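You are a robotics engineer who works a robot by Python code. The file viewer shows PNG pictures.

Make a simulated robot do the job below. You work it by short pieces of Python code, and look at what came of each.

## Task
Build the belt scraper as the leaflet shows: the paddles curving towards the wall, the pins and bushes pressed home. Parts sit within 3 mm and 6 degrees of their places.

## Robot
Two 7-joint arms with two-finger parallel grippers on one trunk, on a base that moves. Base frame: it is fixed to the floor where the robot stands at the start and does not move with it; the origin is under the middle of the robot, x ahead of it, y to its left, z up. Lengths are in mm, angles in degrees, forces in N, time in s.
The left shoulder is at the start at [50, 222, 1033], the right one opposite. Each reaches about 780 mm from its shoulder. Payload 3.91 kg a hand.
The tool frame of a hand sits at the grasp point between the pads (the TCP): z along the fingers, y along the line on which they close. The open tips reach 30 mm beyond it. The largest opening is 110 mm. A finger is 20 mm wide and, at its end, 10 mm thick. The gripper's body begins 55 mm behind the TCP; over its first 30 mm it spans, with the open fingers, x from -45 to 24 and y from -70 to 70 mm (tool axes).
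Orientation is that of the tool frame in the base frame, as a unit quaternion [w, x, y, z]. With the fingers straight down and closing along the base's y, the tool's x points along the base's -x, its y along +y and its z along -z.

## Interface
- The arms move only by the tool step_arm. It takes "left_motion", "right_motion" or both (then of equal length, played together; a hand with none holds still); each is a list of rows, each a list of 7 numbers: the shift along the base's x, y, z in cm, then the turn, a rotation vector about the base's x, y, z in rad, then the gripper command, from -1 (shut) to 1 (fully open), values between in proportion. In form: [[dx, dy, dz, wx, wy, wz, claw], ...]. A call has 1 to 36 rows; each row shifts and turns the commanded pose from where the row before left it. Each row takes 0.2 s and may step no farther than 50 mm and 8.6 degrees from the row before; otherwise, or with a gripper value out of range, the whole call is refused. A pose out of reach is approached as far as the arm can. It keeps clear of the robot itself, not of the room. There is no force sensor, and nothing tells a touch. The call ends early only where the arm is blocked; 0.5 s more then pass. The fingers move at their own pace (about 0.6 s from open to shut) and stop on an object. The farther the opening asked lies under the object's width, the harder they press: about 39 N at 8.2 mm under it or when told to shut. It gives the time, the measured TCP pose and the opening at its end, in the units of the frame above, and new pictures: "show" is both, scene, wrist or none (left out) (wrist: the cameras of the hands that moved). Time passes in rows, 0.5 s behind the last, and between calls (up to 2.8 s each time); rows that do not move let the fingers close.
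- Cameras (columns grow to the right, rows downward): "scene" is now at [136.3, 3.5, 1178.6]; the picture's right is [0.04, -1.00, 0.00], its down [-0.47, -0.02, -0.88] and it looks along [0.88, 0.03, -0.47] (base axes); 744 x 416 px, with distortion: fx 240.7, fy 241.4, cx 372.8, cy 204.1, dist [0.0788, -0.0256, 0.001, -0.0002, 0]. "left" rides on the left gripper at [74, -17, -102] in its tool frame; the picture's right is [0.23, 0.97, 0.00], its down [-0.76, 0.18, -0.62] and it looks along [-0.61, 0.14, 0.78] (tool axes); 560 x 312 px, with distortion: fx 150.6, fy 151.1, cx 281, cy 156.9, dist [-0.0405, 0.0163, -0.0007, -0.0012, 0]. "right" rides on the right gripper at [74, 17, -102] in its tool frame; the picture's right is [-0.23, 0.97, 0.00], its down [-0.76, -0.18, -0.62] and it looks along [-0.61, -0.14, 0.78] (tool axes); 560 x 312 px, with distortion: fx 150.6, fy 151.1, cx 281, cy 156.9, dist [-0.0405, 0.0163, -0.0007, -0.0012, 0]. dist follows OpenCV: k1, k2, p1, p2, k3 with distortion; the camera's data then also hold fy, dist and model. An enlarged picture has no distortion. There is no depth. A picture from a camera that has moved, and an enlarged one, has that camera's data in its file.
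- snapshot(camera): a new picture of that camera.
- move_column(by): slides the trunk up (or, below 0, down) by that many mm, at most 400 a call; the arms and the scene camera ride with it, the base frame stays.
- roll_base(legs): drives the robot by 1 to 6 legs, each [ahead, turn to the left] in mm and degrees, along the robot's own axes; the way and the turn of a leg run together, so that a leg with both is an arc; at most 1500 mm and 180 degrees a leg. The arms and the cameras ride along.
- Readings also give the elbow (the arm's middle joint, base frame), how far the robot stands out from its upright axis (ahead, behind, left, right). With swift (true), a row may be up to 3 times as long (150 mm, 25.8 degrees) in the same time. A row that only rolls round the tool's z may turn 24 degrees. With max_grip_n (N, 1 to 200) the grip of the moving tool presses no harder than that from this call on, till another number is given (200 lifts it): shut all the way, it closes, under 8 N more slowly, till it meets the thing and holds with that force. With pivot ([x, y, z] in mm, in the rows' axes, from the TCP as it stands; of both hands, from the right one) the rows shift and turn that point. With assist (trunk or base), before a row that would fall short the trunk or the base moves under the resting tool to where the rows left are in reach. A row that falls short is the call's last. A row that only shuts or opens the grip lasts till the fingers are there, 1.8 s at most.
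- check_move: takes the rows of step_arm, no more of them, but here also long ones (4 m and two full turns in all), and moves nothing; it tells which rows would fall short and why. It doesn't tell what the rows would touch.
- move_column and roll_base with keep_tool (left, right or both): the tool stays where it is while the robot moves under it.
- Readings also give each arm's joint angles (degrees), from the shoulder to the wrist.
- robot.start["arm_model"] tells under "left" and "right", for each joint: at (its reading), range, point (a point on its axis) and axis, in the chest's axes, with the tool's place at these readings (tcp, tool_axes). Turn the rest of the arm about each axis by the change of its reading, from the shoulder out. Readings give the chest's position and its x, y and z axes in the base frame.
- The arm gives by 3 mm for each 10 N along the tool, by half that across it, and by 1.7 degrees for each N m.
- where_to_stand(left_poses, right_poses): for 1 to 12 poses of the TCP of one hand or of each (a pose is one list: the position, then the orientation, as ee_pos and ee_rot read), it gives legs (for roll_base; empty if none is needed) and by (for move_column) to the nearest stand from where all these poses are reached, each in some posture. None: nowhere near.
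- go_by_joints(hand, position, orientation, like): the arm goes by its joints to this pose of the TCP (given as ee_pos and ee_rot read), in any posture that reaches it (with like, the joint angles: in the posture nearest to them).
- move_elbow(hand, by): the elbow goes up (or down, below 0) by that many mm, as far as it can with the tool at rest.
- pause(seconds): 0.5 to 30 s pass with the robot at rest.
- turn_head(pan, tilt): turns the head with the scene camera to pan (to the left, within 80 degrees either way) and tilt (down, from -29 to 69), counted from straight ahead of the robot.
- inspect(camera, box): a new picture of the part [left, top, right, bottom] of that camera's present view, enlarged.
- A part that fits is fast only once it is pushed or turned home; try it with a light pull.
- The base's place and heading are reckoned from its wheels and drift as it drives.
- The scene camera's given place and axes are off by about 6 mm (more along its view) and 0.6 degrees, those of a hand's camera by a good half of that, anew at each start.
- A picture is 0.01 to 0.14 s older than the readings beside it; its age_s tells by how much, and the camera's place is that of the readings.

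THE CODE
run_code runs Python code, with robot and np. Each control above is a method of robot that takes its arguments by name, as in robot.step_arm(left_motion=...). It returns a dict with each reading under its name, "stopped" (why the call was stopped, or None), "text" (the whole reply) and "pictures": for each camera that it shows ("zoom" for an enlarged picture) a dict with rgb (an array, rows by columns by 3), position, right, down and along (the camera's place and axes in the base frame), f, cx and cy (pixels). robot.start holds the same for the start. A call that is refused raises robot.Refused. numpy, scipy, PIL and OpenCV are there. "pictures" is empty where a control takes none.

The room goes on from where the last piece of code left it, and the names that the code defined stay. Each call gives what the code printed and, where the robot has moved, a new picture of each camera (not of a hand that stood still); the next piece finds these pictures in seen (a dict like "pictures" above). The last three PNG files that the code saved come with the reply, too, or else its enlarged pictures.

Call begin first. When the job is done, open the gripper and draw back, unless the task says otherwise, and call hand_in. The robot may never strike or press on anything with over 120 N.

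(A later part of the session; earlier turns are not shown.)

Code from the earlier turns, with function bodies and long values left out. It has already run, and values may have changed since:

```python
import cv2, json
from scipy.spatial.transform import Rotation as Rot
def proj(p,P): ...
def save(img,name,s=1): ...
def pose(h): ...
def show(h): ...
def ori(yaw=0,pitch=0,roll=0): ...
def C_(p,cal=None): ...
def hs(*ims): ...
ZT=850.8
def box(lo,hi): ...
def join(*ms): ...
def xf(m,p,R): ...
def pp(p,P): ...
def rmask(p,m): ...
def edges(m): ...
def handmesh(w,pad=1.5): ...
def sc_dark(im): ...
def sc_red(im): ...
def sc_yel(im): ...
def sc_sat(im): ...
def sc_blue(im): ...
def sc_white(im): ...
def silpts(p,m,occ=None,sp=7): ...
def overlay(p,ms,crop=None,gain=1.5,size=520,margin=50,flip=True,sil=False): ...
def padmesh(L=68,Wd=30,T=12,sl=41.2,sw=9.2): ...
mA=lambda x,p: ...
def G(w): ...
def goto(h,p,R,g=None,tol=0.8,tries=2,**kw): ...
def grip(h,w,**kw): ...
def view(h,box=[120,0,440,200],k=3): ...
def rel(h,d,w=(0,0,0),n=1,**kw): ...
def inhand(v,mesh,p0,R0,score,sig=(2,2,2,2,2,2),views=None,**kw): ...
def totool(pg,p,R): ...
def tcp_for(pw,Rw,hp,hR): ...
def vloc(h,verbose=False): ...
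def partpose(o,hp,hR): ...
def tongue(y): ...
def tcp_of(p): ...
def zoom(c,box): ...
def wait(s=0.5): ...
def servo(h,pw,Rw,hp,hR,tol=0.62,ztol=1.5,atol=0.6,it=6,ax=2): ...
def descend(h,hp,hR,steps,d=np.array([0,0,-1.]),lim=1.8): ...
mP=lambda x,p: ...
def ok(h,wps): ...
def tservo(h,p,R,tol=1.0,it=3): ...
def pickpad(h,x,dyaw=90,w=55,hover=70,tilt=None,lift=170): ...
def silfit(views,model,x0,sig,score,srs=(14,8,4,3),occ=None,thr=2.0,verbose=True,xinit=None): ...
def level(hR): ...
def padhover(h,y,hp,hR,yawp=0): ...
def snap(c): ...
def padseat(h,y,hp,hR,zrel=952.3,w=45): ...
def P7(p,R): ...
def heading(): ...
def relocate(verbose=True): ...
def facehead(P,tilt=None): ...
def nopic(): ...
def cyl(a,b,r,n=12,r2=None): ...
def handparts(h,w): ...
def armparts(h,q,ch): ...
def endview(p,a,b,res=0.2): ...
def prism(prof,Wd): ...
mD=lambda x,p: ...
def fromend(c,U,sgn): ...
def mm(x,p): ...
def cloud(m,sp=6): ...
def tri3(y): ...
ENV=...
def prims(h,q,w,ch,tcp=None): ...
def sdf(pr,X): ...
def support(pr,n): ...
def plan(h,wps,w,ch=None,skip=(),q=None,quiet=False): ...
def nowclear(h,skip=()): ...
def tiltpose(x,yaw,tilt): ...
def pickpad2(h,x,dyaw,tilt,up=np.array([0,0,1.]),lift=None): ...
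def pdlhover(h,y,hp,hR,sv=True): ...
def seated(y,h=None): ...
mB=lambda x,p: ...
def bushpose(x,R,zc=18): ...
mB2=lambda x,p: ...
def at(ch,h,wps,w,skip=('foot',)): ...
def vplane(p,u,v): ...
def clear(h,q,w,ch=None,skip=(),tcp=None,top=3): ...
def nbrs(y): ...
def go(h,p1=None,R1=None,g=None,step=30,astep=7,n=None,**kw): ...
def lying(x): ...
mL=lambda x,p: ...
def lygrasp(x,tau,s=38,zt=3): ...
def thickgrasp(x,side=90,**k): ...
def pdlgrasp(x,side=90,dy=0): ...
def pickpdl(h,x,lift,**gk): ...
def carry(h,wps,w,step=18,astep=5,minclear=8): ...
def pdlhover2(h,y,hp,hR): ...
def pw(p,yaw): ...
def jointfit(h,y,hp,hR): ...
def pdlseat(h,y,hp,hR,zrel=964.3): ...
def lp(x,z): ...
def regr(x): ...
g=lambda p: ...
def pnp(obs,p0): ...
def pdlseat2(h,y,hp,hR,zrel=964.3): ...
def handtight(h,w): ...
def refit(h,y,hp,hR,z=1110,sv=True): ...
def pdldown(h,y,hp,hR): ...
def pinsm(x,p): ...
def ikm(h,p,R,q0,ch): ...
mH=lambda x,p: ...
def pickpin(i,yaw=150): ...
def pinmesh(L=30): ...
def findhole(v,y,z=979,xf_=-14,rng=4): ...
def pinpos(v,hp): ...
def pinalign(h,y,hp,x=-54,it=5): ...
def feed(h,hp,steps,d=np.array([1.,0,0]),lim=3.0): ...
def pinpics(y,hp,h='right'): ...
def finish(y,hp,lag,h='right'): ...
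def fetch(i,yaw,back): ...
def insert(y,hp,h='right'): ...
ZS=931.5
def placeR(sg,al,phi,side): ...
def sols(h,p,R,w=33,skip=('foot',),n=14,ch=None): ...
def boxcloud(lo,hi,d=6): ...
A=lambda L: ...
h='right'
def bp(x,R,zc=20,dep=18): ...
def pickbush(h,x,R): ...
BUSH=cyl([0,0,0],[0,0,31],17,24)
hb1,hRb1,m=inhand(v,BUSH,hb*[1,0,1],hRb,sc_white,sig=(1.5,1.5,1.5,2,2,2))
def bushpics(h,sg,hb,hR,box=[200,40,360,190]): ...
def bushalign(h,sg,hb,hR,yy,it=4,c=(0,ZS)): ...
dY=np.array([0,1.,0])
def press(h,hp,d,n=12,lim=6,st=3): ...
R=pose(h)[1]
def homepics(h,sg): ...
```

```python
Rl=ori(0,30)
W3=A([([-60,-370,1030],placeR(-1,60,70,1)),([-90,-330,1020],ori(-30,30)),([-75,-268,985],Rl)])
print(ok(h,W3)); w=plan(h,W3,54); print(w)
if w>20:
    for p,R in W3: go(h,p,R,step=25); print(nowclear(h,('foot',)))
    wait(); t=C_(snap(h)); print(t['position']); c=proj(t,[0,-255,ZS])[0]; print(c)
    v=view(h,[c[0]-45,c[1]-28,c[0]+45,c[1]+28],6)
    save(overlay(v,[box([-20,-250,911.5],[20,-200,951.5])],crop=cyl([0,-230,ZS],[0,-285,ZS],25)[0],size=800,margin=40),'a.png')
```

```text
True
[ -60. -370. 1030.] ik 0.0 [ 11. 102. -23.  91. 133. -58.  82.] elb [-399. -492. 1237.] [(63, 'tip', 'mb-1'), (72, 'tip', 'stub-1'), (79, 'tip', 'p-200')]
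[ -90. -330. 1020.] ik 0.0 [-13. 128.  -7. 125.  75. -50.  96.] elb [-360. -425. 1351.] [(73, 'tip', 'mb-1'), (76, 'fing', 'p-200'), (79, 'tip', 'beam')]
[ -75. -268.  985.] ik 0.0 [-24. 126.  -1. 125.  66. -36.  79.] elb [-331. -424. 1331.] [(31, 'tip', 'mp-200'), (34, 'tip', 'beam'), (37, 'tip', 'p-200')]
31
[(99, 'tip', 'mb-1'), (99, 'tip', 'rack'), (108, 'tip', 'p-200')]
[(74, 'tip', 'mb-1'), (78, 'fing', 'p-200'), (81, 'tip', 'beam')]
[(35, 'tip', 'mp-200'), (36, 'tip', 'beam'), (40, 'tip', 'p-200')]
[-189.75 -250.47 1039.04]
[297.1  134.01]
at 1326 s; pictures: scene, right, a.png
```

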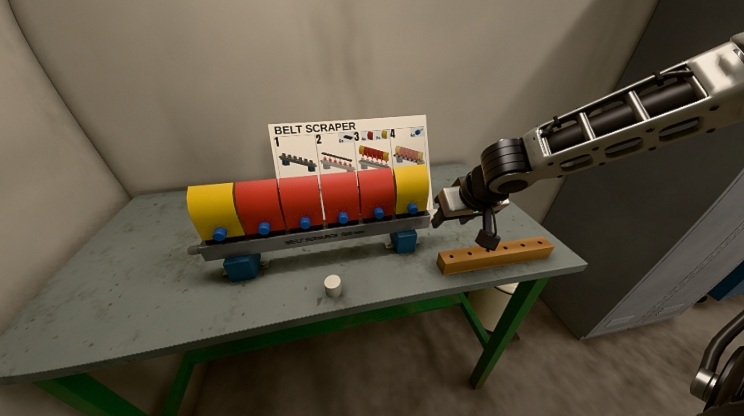

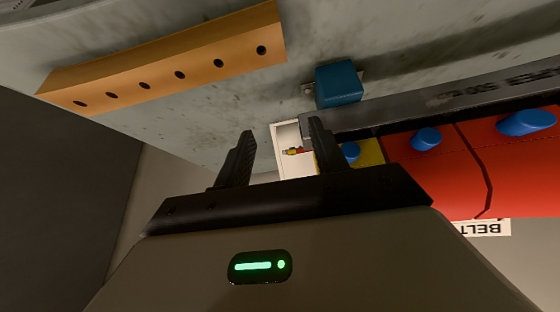

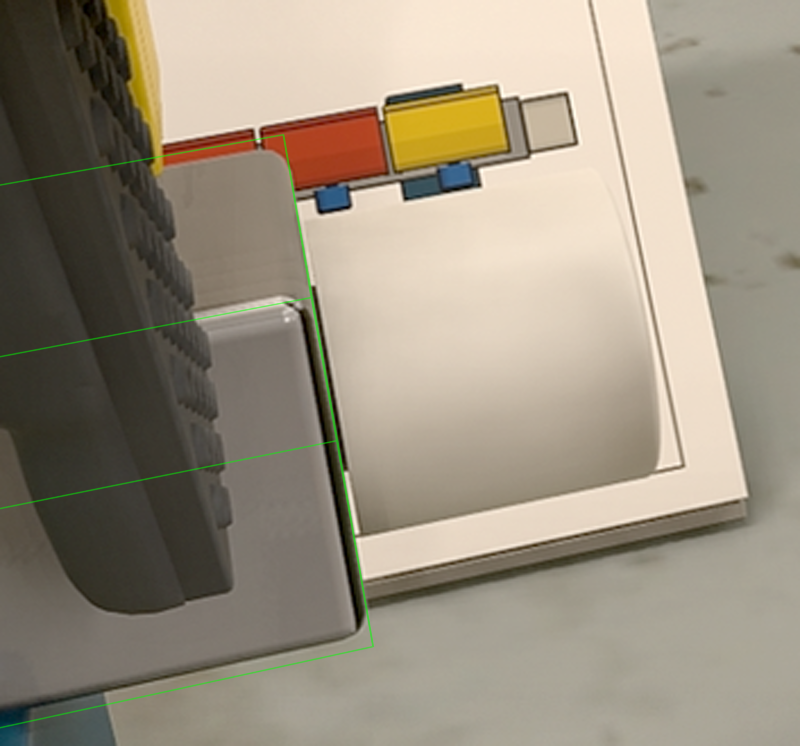

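```python
Wp=A([([-150,-330,1030],ori(-15,20)),([-190,-420,1080],ori(-15,10))]); assert ok('right',Wp)
for p,R in Wp: go('right',p,R,step=25)
show('right')
h='left'; xb1=np.array([-105.3,-2.1]); AL=45; RP=ori(-25,AL)
W1=A([([-190,200,1090],ori(10,15)),([-150,40,990],RP),(bp(xb1,RP)+[-25,12,65],RP)])
hbn=np.array([20*np.sin(np.radians(AL)),0,18+20*np.cos(np.radians(AL))])
for phi in (50,60):
    Rpl=placeR(1,AL,phi,1)
    W2=A([(bp(xb1,RP),RP),(bp(xb1,RP)+[-10,0,100],RP),([-120,200,990],ori(0,40)),(np.array([-60,340,970])-Rpl@hbn,Rpl),(np.array([0,315,ZS])-Rpl@hbn,Rpl),(np.array([0,250,ZS])-Rpl@hbn,Rpl)])
    print(phi,ok(h,W1+W2)); plan(h,W1+W2,52,skip=('foot','bush1'))
nopic()
```

```text
right pos [-192.31 -420.66 1078.3 ] z [ 0.17 -0.05 -0.98] y [ 0.26  0.97 -0.  ] w 53.7 q [26.2, 134.4, -40.4, 118.9, 118.6, -59.2, 26.8] elb [-494.3 -438.1 1363.2]
50 True
[-190.  200. 1090.] ik 0.0 [ 109.   39.  -93.  116.  -87.   88. -106.] elb [-380.  443. 1258.] [(74, 'elbow', 'lwall'), (215, 'tip', 'p200'), (227, 'tip', 'mp0')]
[-150.   40.  990.] ik 0.0 [  93.   21. -104.  120. -139.   61. -102.] elb [-311.  376. 1187.] [(81, 'tip', 'mp40'), (92, 'tip', 'beam'), (94, 'tip', 'mp120')]
[-141.84   15.28  948.53] ik 0.0 [  87.   15. -106.  114. -146.   60. -100.] elb [-297.  349. 1158.] [(80, 'tip', 'mp40'), (81, 'tip', 'beam'), (92, 'tip', 'p40')]
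[-116.84    3.28  883.53] ik 0.0 [  79.   11. -110.  101. -153.   54.  -99.] elb [-294.  326. 1117.] [(53, 'body', 'table'), (70, 'tip', 'beam'), (71, 'body', 'mp40')]
[-126.84    3.28  983.53] ik 0.0 [  91.   13. -103.  111. -138.   60. -103.] elb [-292.  338. 1181.] [(57, 'tip', 'mp40'), (68, 'tip', 'beam'), (72, 'tip', 'p40')]
[-120.  200.  990.] ik 0.0 [  96.   40. -105.  119. -132.   66. -100.] elb [-373.  450. 1197.] [(58, 'tip', 'mp40'), (69, 'tip', 'beam'), (73, 'tip', 'p40')]
[-68.18 372.73 979.75] ik 0.0 [  74.   54.  -83.   67.  -40.   57. -129.] elb [-439.  490. 1129.] [(43, 'tip', 'mp0'), (53, 'tip', 'p200'), (55, 'tip', 'beam')]
[ -8.18 347.73 941.25] ik 0.0 [  72.   38.  -82.   46.  -39.   60. -135.] elb [-373.  440. 1106.] [(46, 'tip', 'stub1'), (57, 'body', 'table'), (70, 'tip', 'beam')]
[ -8.18 282.73 941.25] ik 0.0 [  73.   38.  -85.   60.  -42.   49. -126.] elb [-375.  442. 1107.] [(6, 'tip', 'beam'), (16, 'tip', 'stub1'), (24, 'tip', 'p200')]
60 True
[-190.  200. 1090.] ik 0.0 [ 109.   39.  -93.  116.  -87.   88. -106.] elb [-380.  443. 1258.] [(74, 'elbow', 'lwall'), (215, 'tip', 'p200'), (227, 'tip', 'mp0')]
[-150.   40.  990.] ik 0.0 [  93.   21. -104.  120. -139.   61. -102.] elb [-311.  376. 1187.] [(81, 'tip', 'mp40'), (92, 'tip', 'beam'), (94, 'tip', 'mp120')]
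[-141.84   15.28  948.53] ik 0.0 [  87.   15. -106.  114. -146.   60. -100.] elb [-297.  349. 1158.] [(80, 'tip', 'mp40'), (81, 'tip', 'beam'), (92, 'tip', 'p40')]
[-116.84    3.28  883.53] ik 0.0 [  79.   11. -110.  101. -153.   54.  -99.] elb [-294.  326. 1117.] [(53, 'body', 'table'), (70, 'tip', 'beam'), (71, 'body', 'mp40')]
[-126.84    3.28  983.53] ik 0.0 [  91.   13. -103.  111. -138.   60. -103.] elb [-292.  338. 1181.] [(57, 'tip', 'mp40'), (68, 'tip', 'beam'), (72, 'tip', 'p40')]
[-120.  200.  990.] ik 0.0 [  96.   40. -105.  119. -132.   66. -100.] elb [-373.  450. 1197.] [(58, 'tip', 'mp40'), (69, 'tip', 'beam'), (73, 'tip', 'p40')]
[-66.36 372.73 981.02] ik 0.0 [  78.   50.  -84.   61.  -43.   66. -119.] elb [-418.  480. 1136.] [(42, 'tip', 'mp0'), (52, 'tip', 'p200'), (53, 'tip', 'beam')]
[ -6.36 347.73 942.52] ik 0.0 [  76.   32.  -84.   36.  -42.   70. -127.] elb [-349.  418. 1115.] [(46, 'tip', 'stub1'), (68, 'body', 'table'), (70, 'tip', 'beam')]
[ -6.36 282.73 942.52] ik 0.0 [  76.   34.  -86.   52.  -45.   58. -117.] elb [-357.  426. 1115.] [(6, 'tip', 'beam'), (16, 'tip', 'stub1'), (27, 'tip', 'p200')]
at 1329 s; pictures: scene, right, n.png
```

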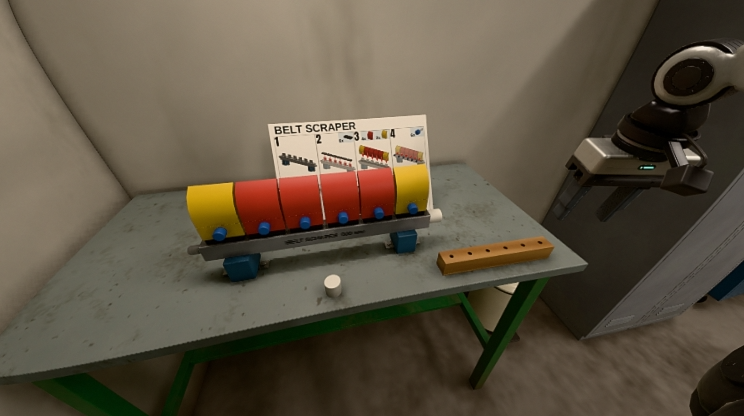

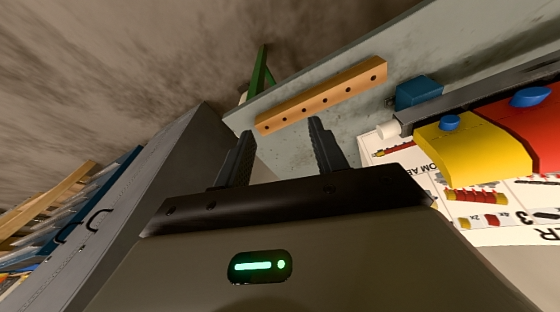

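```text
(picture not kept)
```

```python
RP=ori(-40,AL)
W1=A([([-190,200,1090],ori(10,15)),([-150,50,990],RP),(bp(xb1,RP)+[-22,18,65],RP)])
assert ok(h,W1+[(bp(xb1,RP),RP)]); grip(h,56)
for p,R in W1:
    go(h,p,R,step=25,astep=7); c=nowclear(h,('foot',)); print(np.round(p),c); assert c[0][0]>15
show(h); plan(h,[(bp(xb1,RP)-RP[:,2]*35,RP),(bp(xb1,RP),RP)],56,skip=('foot',))
wait(); v=view(h,[160,20,400,190],3); x=silfit([v],mB2,xb1,[6,6],sc_white)
save(overlay(v,[mB2(x,0)],size=600,margin=120),'a.png')
```

```text
[-190.  200. 1090.] [(112, 'elbow', 'lwall'), (158, 'tip', 'mp0'), (159, 'tip', 'p200')]
[-150.   50.  990.] [(77, 'tip', 'mp40'), (88, 'tip', 'beam'), (90, 'tip', 'bush1')]
[-137.   24.  949.] [(46, 'tip', 'bush1'), (70, 'tip', 'beam'), (70, 'tip', 'mp40')]
left pos [-137.17   22.99  949.7 ] z [ 0.54 -0.45 -0.71] y [0.64 0.77 0.  ] w 55.3 q [84.0, 22.7, -101.7, 112.2, -137.0, 47.5, -124.3] elb [-314.94  381.95 1142.6 ]
[-134.01   21.99  908.28] ik 0.0 [  78.   22. -104.  109. -144.   45. -123.] elb [-317.  376. 1115.] [(16, 'tip', 'bush1'), (70, 'tip', 'beam'), (75, 'body', 'mp40')]
[-115.05    6.08  883.53] ik 0.0 [  76.   17. -105.  100. -145.   42. -124.] elb [-309.  354. 1100.] [(10, 'tip', 'bush1'), (53, 'body', 'table'), (55, 'body', 'mp40')]
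fit [-105.41   -1.87] n 45 med 0.27 bias 0.03 inl 0.91
at 1336 s; pictures: scene, left, a.png
```

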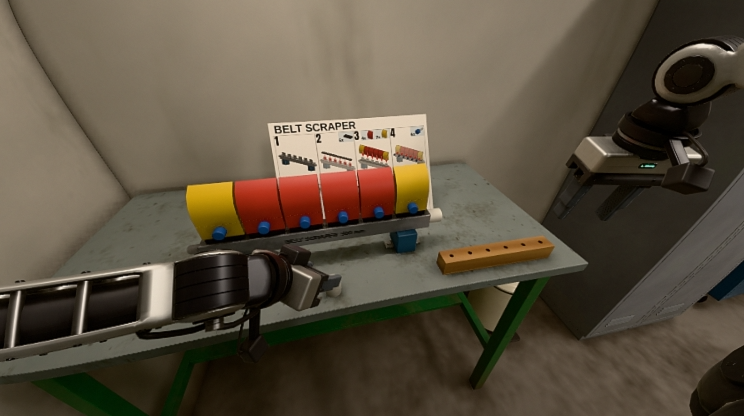

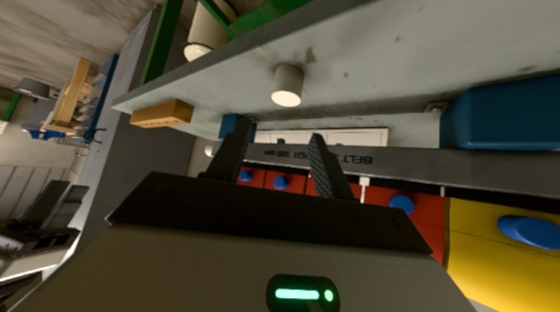

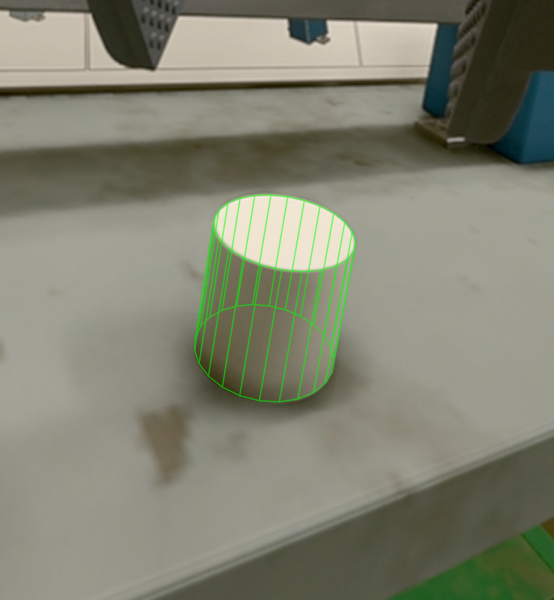

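```python
xb1=(xb1+x)/2; R=RP
go(h,bp(xb1,R)-R[:,2]*35,R,step=15); wait(); t=snap(h)['tcp']
rel(h,bp(xb1,R)-R[:,2]*12-t[0],np.degrees(Rot.from_matrix(R@t[1].T).as_rotvec()),n=3); wait(); t=snap(h)['tcp']
rel(h,bp(xb1,R)-(2*t[0]+pose(h)[0])/3,n=3); wait()
v=view(h,[200,60,360,190],3); hb,hRb=totool(v['tcp'],[xb1[0],xb1[1],ZT],np.eye(3)); print(hb, hbn, nowclear(h,('foot',)))
hb,hRb,m=inhand(v,BUSH,hb,hRb,sc_white,sig=(1.5,1.5,1.5,.3,.3,.3)); print(hb)
save(overlay(v,[m],size=600,margin=120),'a.png')
```

```text
[13.16 -1.   30.51] [14.14  0.   32.14] [(10, 'tip', 'bush1'), (51, 'body', 'table'), (55, 'body', 'mp40')]
fit [-1.24 -0.99 -0.8  -0.01  0.    0.03] n 40 med 0.53 bias -0.02 inl 0.78
[11.92 -1.99 29.71]
at 1340 s; pictures: scene, left, a.png
```

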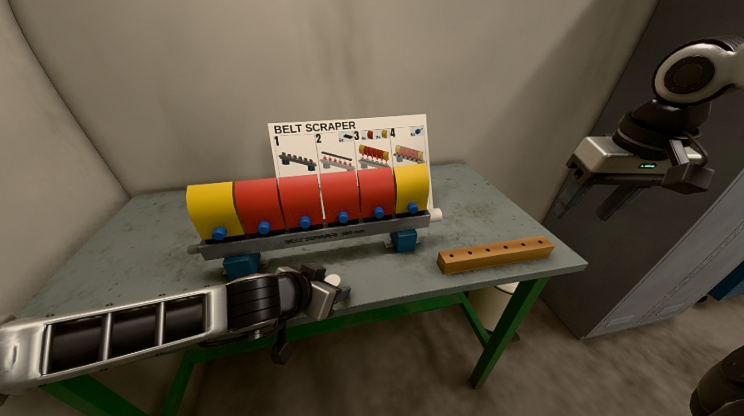

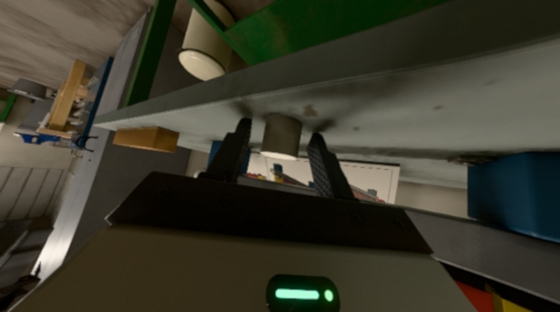

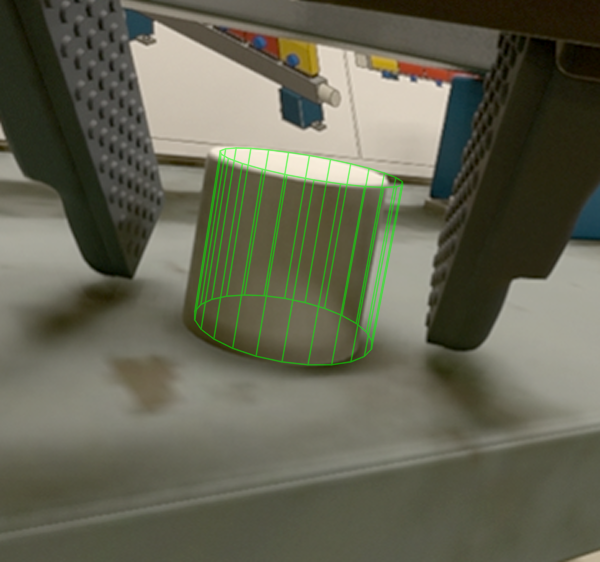

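```python
rel(h,[0,0,3]); wait(); t=snap(h)['tcp']; hb,hRb=totool(t,[xb1[0],xb1[1],ZT],np.eye(3)); print(hb)
print(grip(h,0)); rel(h,[0,0,15],n=3); rel(h,[-10,0,80],n=5); wait(); ENV.pop('bush1',None)
v=view(h,[200,60,360,190],4); hb1,hRb1,m=inhand(v,BUSH,hb*[1,0,1],hRb,sc_white,sig=(1.5,.5,1.5,1,2,1)); print(hb1,hRb1[:,2],hRb[:,2]); show(h)
save(overlay(v,[m],size=600,margin=120),'a.png')
```

```text
[15.58 -0.61 32.24]
32.8
fit [-0.5   0.1  -1.61  0.05 -0.98  0.04] n 24 med 0.18 bias -0.14 inl 0.79
[15.08  0.1  30.64] [-0.7  -0.   -0.72] [-0.71 -0.   -0.71]
left pos [-125.26    4.43  977.9 ] z [ 0.54 -0.46 -0.71] y [ 0.64  0.77 -0.  ] w 32.8 q [87.2, 19.2, -99.4, 109.4, -131.4, 48.6, -125.8] elb [-308.49  366.09 1160.5 ]
at 1345 s; pictures: scene, left, a.png
```

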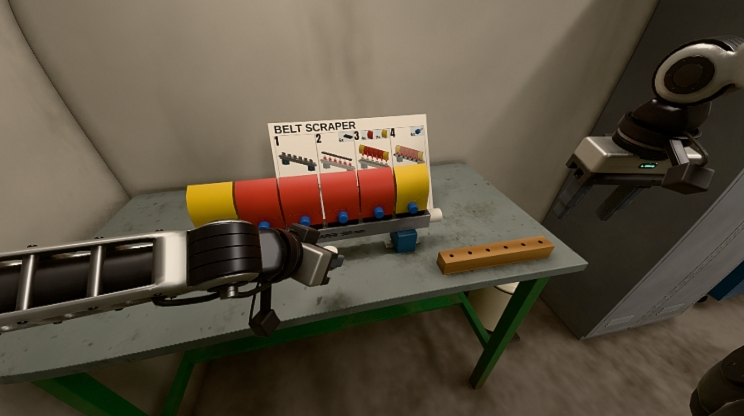

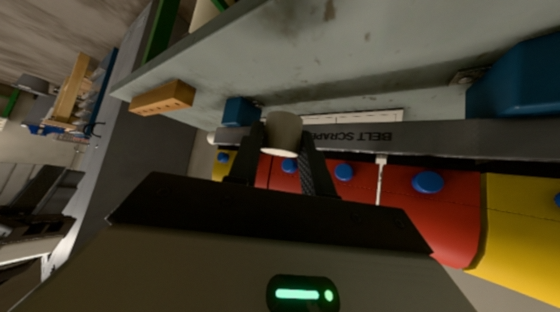

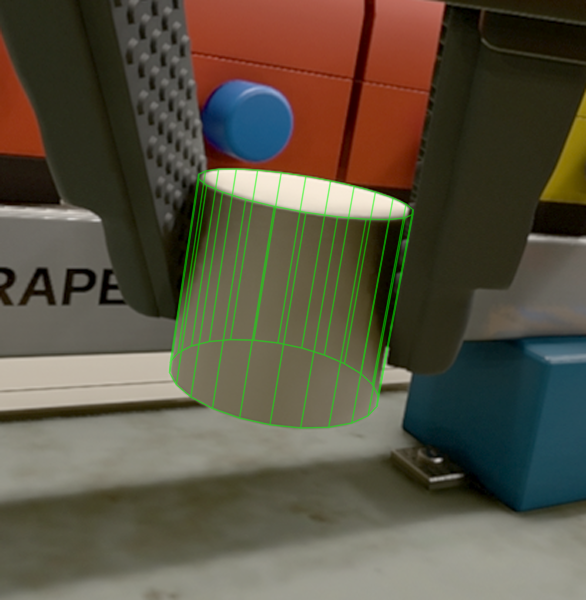

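```python
Rpl=placeR(1,AL,55,1)
W2=A([([-125,200,990],ori(-10,40)),([-105,300,990],placeR(1,75,50,1)@np.eye(3)),(np.array([-50,335,965])-Rpl@hb1,Rpl),(np.array([0,315,ZS])-Rpl@hb1,Rpl)])
mid=Rot.from_matrix(W2[0][1]); d=Rot.from_matrix(Rpl@W2[0][1].T).as_rotvec(); W2[1]=(W2[1][0],Rot.from_rotvec(d*0.5).as_matrix()@W2[0][1]); print(np.degrees(np.linalg.norm(d)))
assert ok(h,W2+[(np.array([0,240,ZS])-Rpl@hb1,Rpl)]); w=plan(h,W2,33); assert w>25
carry(h,W2,32.8,minclear=20); wait(); show(h)
v,s=bushpics(h,1,hb1,hRb1)
```

```text
105.1671540657798
[-125.  200.  990.] ik 0.0 [  91.   45.  -99.  121. -130.   61. -115.] elb [-392.  466. 1176.] [(58, 'tip', 'mp40'), (68, 'tip', 'beam'), (73, 'tip', 'p40')]
[-105.  300.  990.] ik 0.0 [  86.   57.  -90.   98.  -81.   52. -125.] elb [-448.  498. 1163.] [(61, 'tip', 'mp0'), (67, 'elbow', 'lwall'), (70, 'tip', 'beam')]
[-56.22 367.33 974.07] ik 0.0 [  75.   50.  -82.   62.  -43.   62. -124.] elb [-418.  478. 1125.] [(55, 'wrist', 'lwall'), (76, 'tip', 'stub1'), (93, 'tip', 'beam')]
[ -6.22 347.33 940.57] ik 0.0 [  74.   35.  -81.   41.  -42.   65. -130.] elb [-362.  429. 1107.] [(44, 'tip', 'stub1'), (61, 'body', 'table'), (70, 'tip', 'beam')]
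[-125.  200.  990.] 32.8 [(66, 'tip', 'mp0'), (77, 'tip', 'beam'), (80, 'tip', 'p200')]
[-105.  300.  990.] 32.8 [(61, 'elbow', 'lwall'), (67, 'tip', 'beam'), (71, 'tip', 'p200')]
[-56. 367. 974.] 32.8 [(57, 'wrist', 'lwall'), (75, 'tip', 'stub1'), (92, 'tip', 'beam')]
[ -6. 347. 941.] 32.8 [(42, 'tip', 'stub1'), (61, 'body', 'table'), (68, 'tip', 'beam')]
left pos [ -4.99 345.03 940.1 ] z [ 0.41 -0.71 -0.58] y [-0.82 -0.01 -0.57] w 32.8 q [72.4, 34.4, -78.8, 41.0, -44.6, 65.2, -129.5] elb [-361.31  428.28 1106.2 ]
at 1354 s; pictures: scene, left, a.png
```

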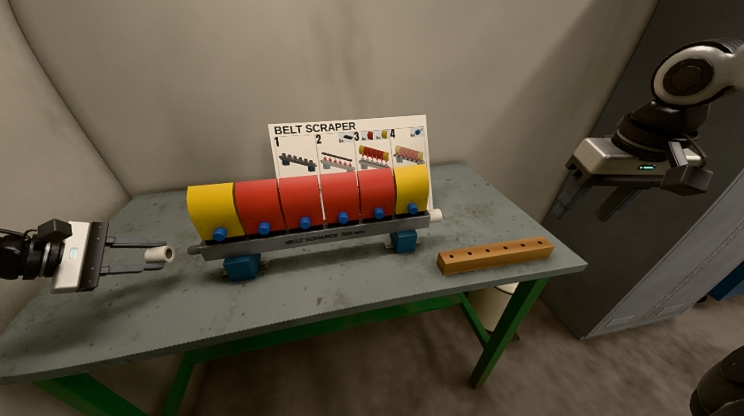

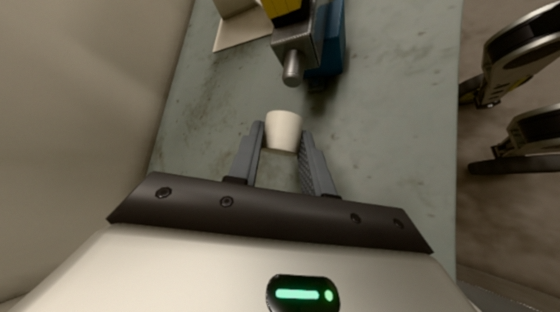

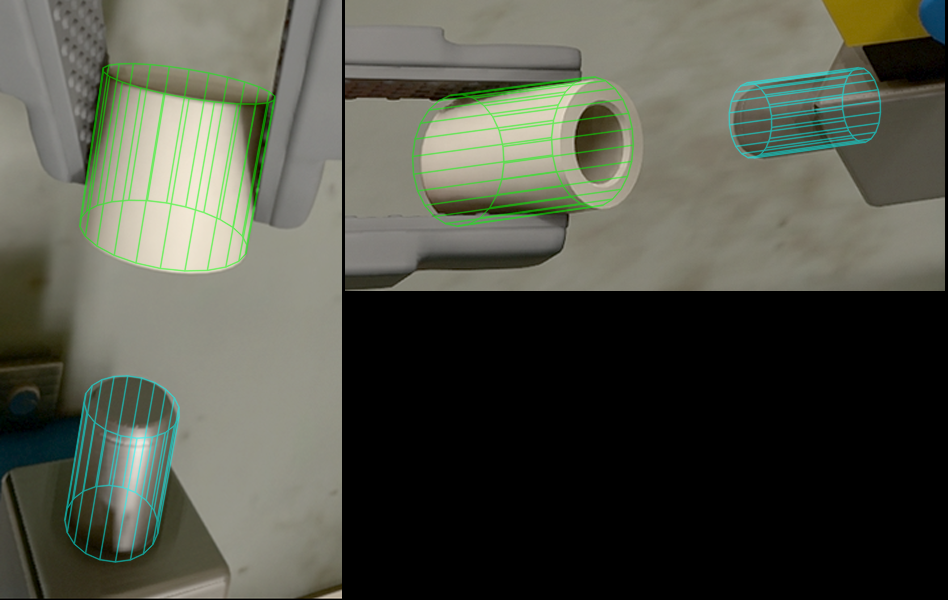

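```python
bushalign(h,1,hb1,hRb1,287)
v,s=bushpics(h,1,hb1,hRb1)
```

```text
mouth [  0.81 313.52 931.2 ] a [-0.53  0.   -0.52]
 mouth [ -0.97 287.73 930.43] a [-0.64  0.   -0.49]
 mouth [  1.7  287.3  931.25] a [-0.58  0.   -0.57]
 mouth [ -0.68 287.23 930.56] a [-0.66  0.   -0.59]
 mouth [ -0.29 288.14 932.55] a [-0.62  0.   -0.6 ]
at 1360 s; pictures: scene, left, a.png
```

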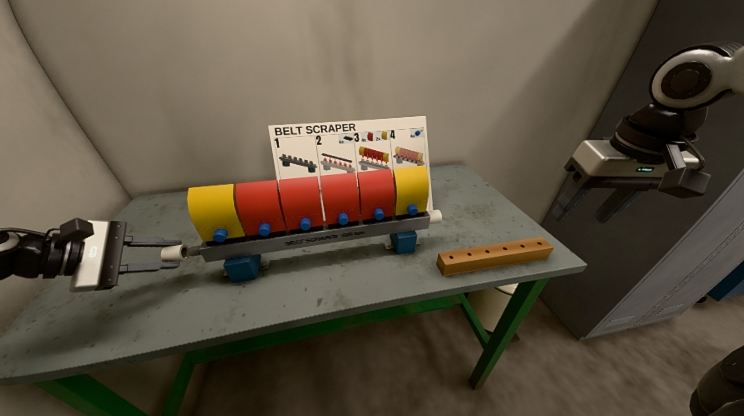

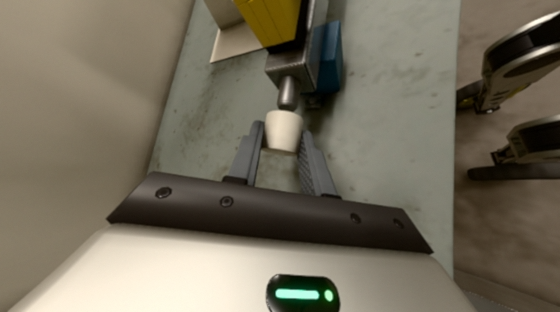

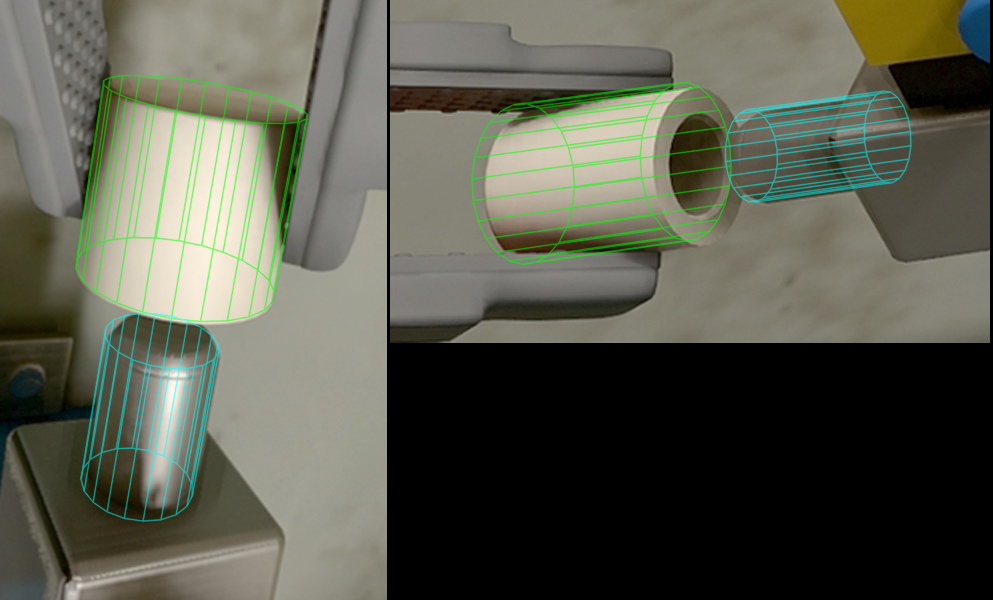

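```python
p,okk=feed(h,hb1,[4,3,3,3,3,3],d=-dY,lim=3)
v,s=bushpics(h,1,hb1,hRb1)
```

```text
step 4 [ -1.15 284.66 932.7 ] lag 0.4 w 32.8
 step 3 [ -0.61 279.99 931.96] lag -1.2 w 32.8
 step 3 [ -1.3  277.64 932.28] lag -0.6 w 32.8
 step 3 [ -1.14 275.83 932.19] lag 0.6 w 32.8
 step 3 [ -0.98 272.61 931.63] lag 0.4 w 32.8
 step 3 [ -0.93 269.81 931.64] lag 0.6 w 32.8
at 1367 s; pictures: scene, left, a.png
```

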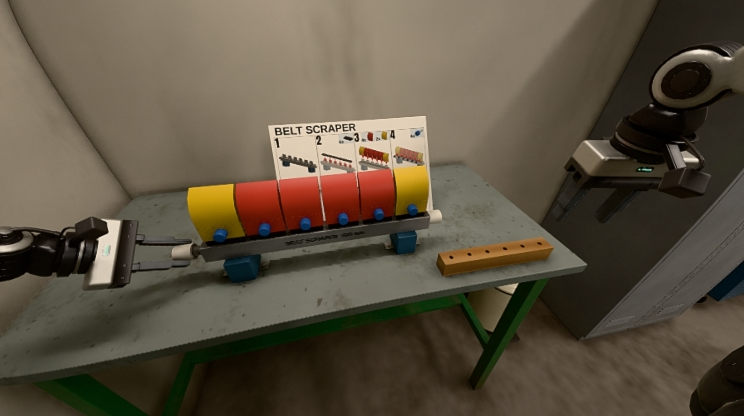

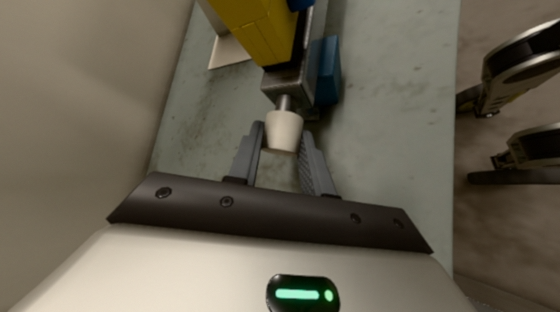

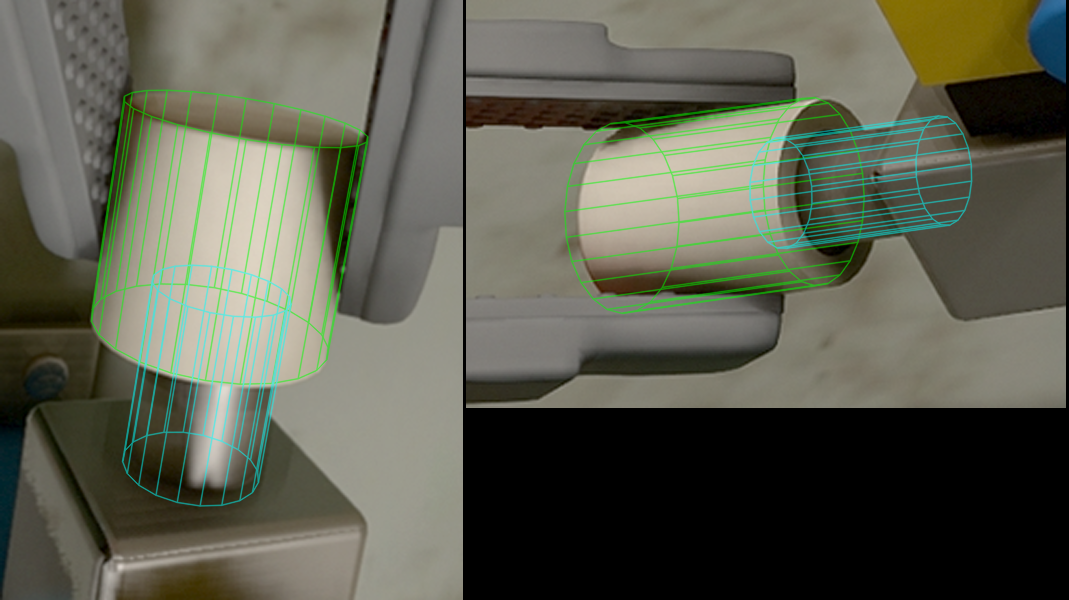

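```python
p,lag=press(h,hb1,-dY,n=11,lim=6.5)
v,s=bushpics(h,1,hb1,hRb1)
```

```text
step 3 [ -1.03 265.08 932.29] lag -1.7 w 32.8
 step 3 [ -1.   262.54 931.64] lag 0.4 w 32.8
 step 3 [ -0.09 260.03 932.96] lag 0.2 w 32.8
 step 3 [ -1.02 257.9  932.66] lag 0.9 w 32.8
 step 3 [ -1.35 254.23 932.64] lag -0.6 w 32.8
 step 3 [ -0.13 251.42 931.95] lag 0.2 w 32.8
 step 3 [ -0.13 251.41 931.96] lag 3.0 w 32.8
 step 3 [ -0.13 251.41 931.93] lag 3.0 w 32.8
 step 3 [ -1.31 251.93 931.9 ] lag 3.6 w 32.8
end [ -1.31 251.93 931.9 ] lag 9.1984450611549
at 1381 s; pictures: scene, left, a.png
```

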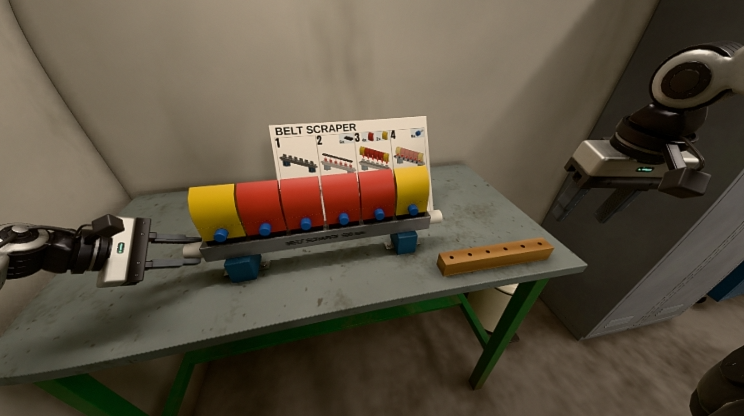

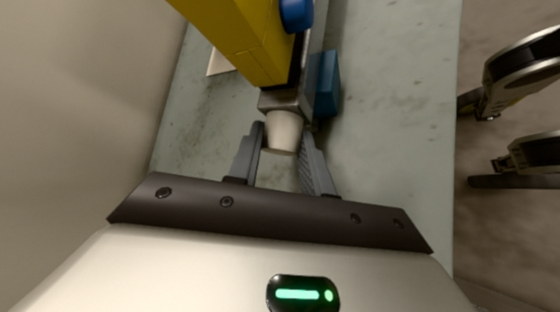

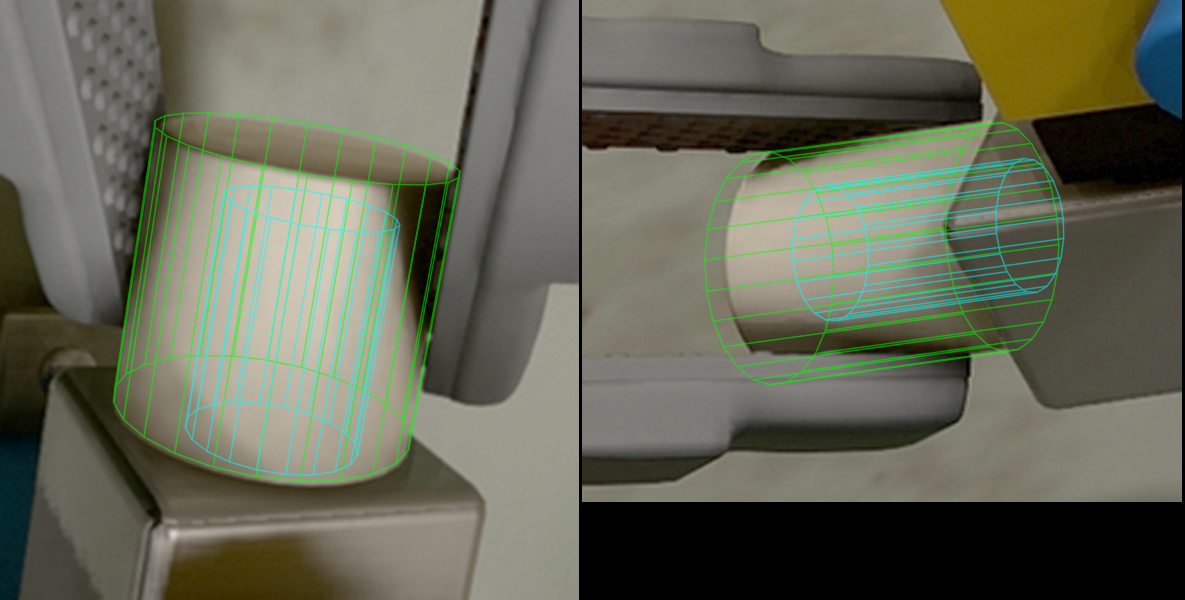

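```python
p,okk=feed(h,hb1,[2],d=-dY,lim=20)
print('pull'); p,okk=feed(h,hb1,[5,5,2,2,2],d=dY,lim=50)
v,s=bushpics(h,1,hb1,hRb1)
```

```text
step 2 [ -1.32 251.95 931.84] lag 2.0 w 32.8
pull
 step 5 [ -0.74 251.38 932.24] lag 5.0 w 32.8
 step 5 [ -0.75 251.42 932.21] lag 9.9 w 32.8
 step 2 [ -0.69 251.66 931.96] lag 11.7 w 32.8
 step 2 [ -0.73 251.6  931.96] lag 13.8 w 32.8
 step 2 [ -0.97 252.15 932.1 ] lag 15.2 w 32.8
at 1388 s; pictures: scene, a.png
```

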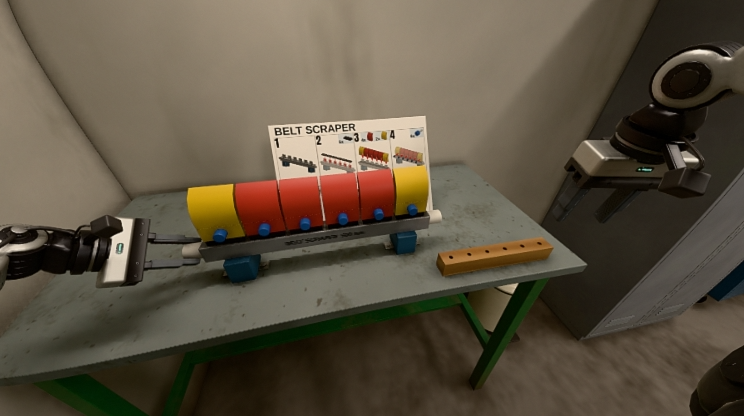

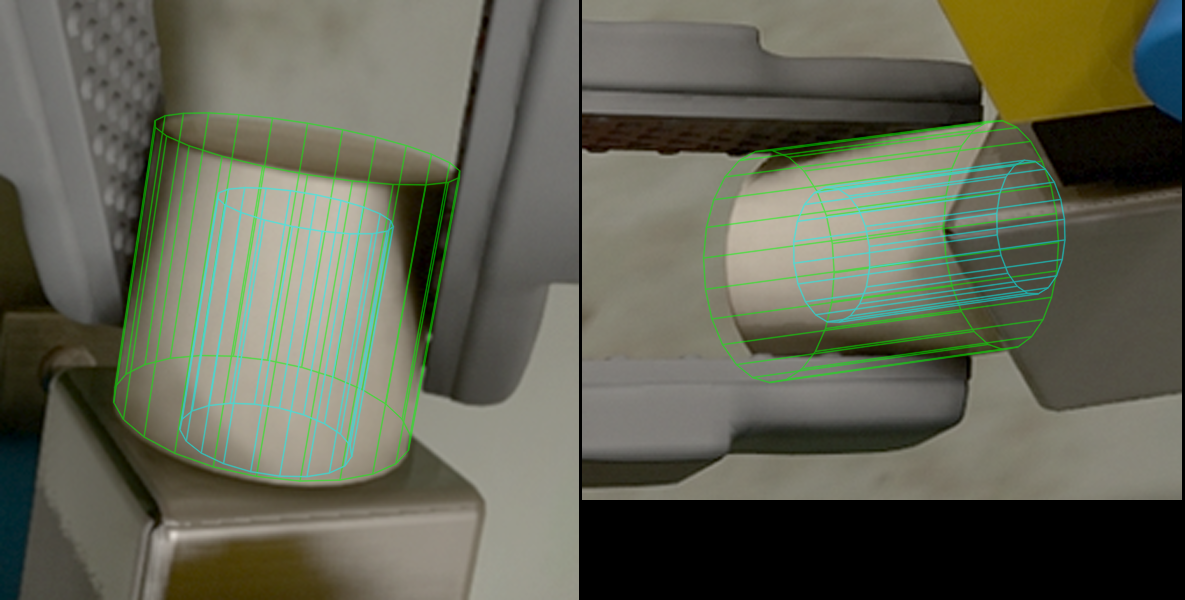

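```python
rel(h,[0,-5,0],n=2); wait(); grip(h,54); R=pose(h)[1]; rel(h,-R[:,2]*20+[0,20,5],n=3); rel(h,[-10,10,40],n=3); wait(); show(h)
ENV['mb1']=ENV['mb-1']*[1,-1,1]
Rl=ori(0,30)
W3=A([([-60,345,1010],Rot.from_rotvec(0.4*Rot.from_matrix(Rl@Rpl.T).as_rotvec()).as_matrix()@Rpl),([-85,267,985],Rl)])
print(ok(h,W3)); w=plan(h,W3,54); print(w)
if w>20:
    for p,R in W3: go(h,p,R,step=25); print(nowclear(h,('foot',)))
    wait(); t=C_(snap(h)); print(t['position']); c=proj(t,[0,255,ZS])[0]; print(c)
    v=view(h,[c[0]-45,c[1]-28,c[0]+45,c[1]+28],6)
    save(overlay(v,[box([-20,200,911.5],[20,250,951.5])],crop=cyl([0,230,ZS],[0,285,ZS],25)[0],size=800,margin=40),'a.png')
```

```text
left pos [-26.45 326.27 998.5 ] z [ 0.41 -0.71 -0.58] y [-0.82  0.   -0.58] w 53.9 q [76.8, 43.2, -80.0, 59.8, -47.3, 61.0, -117.7] elb [-388.58  460.12 1132.9 ]
True
[ -60.  345. 1010.] ik 0.0 [  86.   49.  -87.   74.  -67.   64. -130.] elb [-410.  478. 1169.] [(51, 'tip', 'mb1'), (61, 'tip', 'p200'), (61, 'tip', 'stub1')]
[-85. 267. 985.] ik 0.0 [  95.   43. -102.  104. -113.   61. -124.] elb [-387.  462. 1197.] [(38, 'tip', 'mp0'), (43, 'tip', 'beam'), (47, 'tip', 'p200')]
38
[(69, 'tip', 'mb1'), (69, 'tip', 'p200'), (78, 'tip', 'stub1')]
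[(38, 'tip', 'mp0'), (43, 'tip', 'beam'), (47, 'tip', 'p200')]
[-194.99  251.63 1033.04]
[264.63 139.39]
at 1396 s; pictures: scene, left, a.png
```

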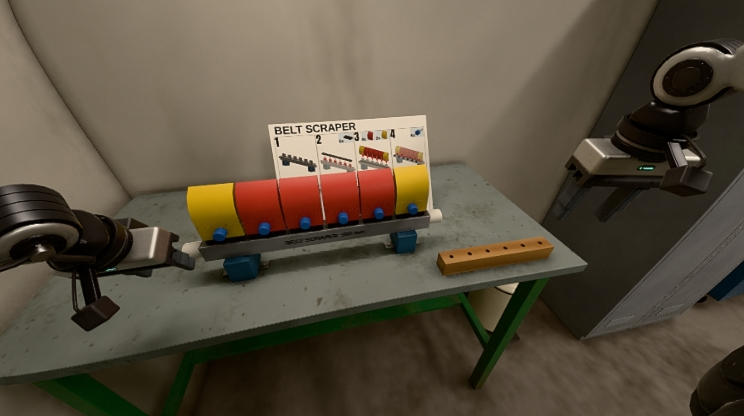

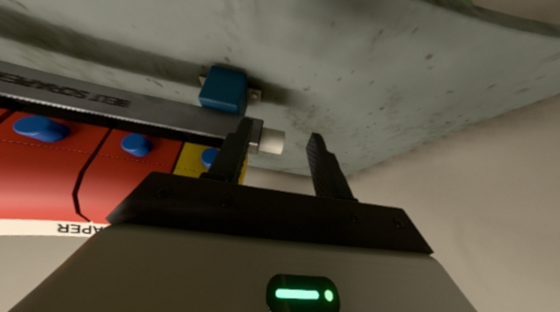

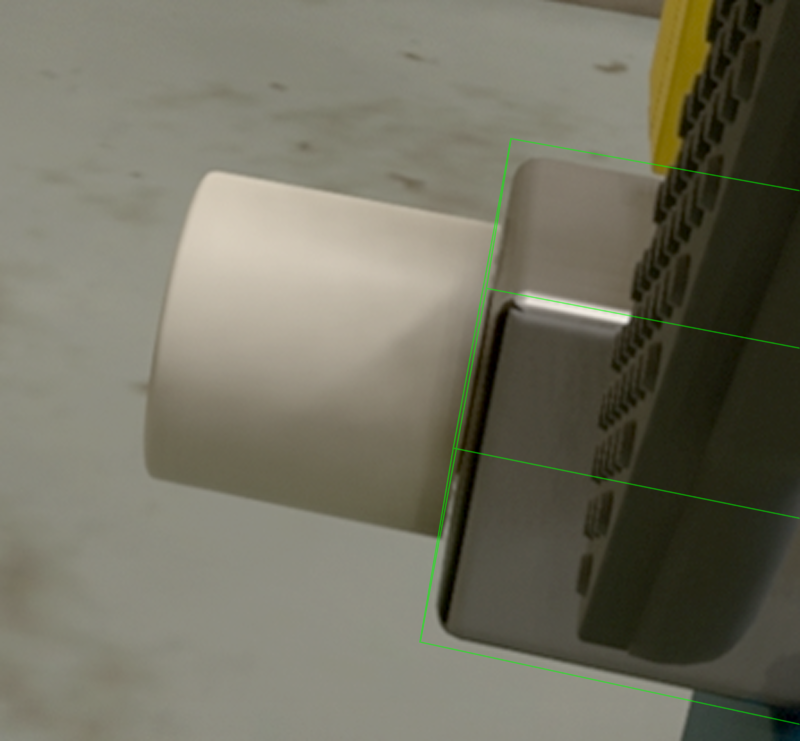

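```python
Wp=A([([-150,275,1020],ori(0,25)),([-200,330,1120],ori(15,10))]); assert ok(h,Wp); assert plan(h,Wp,54)>25
for p,R in Wp: go(h,p,R,step=25)
wait(); show(h); print(nowclear(h))
s=view('scene',[170,105,460,290],4); im=np.asarray(s['rgb']); print(im.shape)
save(cv2.resize((255*(im/255.)**(1/1.3)).astype(np.uint8),None,fx=1400/im.shape[1],fy=1400/im.shape[1],interpolation=cv2.INTER_AREA),'a.png')
s=view('scene',[262,110,432,185],6); im=np.asarray(s['rgb'])
save(cv2.resize(im,None,fx=1400/im.shape[1],fy=1400/im.shape[1],interpolation=cv2.INTER_AREA),'b.png')
```

```text
[-150.  275. 1020.] ik 0.0 [ 103.   52. -103.  117. -105.   69. -124.] elb [-426.  485. 1220.] [(68, 'elbow', 'lwall'), (103, 'tip', 'mp0'), (114, 'tip', 'p200')]
[-200.  330. 1120.] ik 0.0 [ 116.   56.  -98.  109.  -80.   93. -125.] elb [-459.  492. 1258.] [(61, 'elbow', 'lwall'), (165, 'tip', 'p200'), (173, 'tip', 'mp0')]
left pos [-200.57  330.77 1119.4 ] z [ 0.17  0.04 -0.98] y [-0.26  0.97 -0.  ] w 53.9 q [115.7, 56.4, -97.1, 109.2, -80.0, 93.1, -125.1] elb [-460.31  493.51 1256.5 ]
[(61, 'elbow', 'lwall'), (187, 'tip', 'p200'), (200, 'tip', 'mp0')]
(740, 1149, 3)
at 1400 s; pictures: scene, left, a.png, b.png
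```

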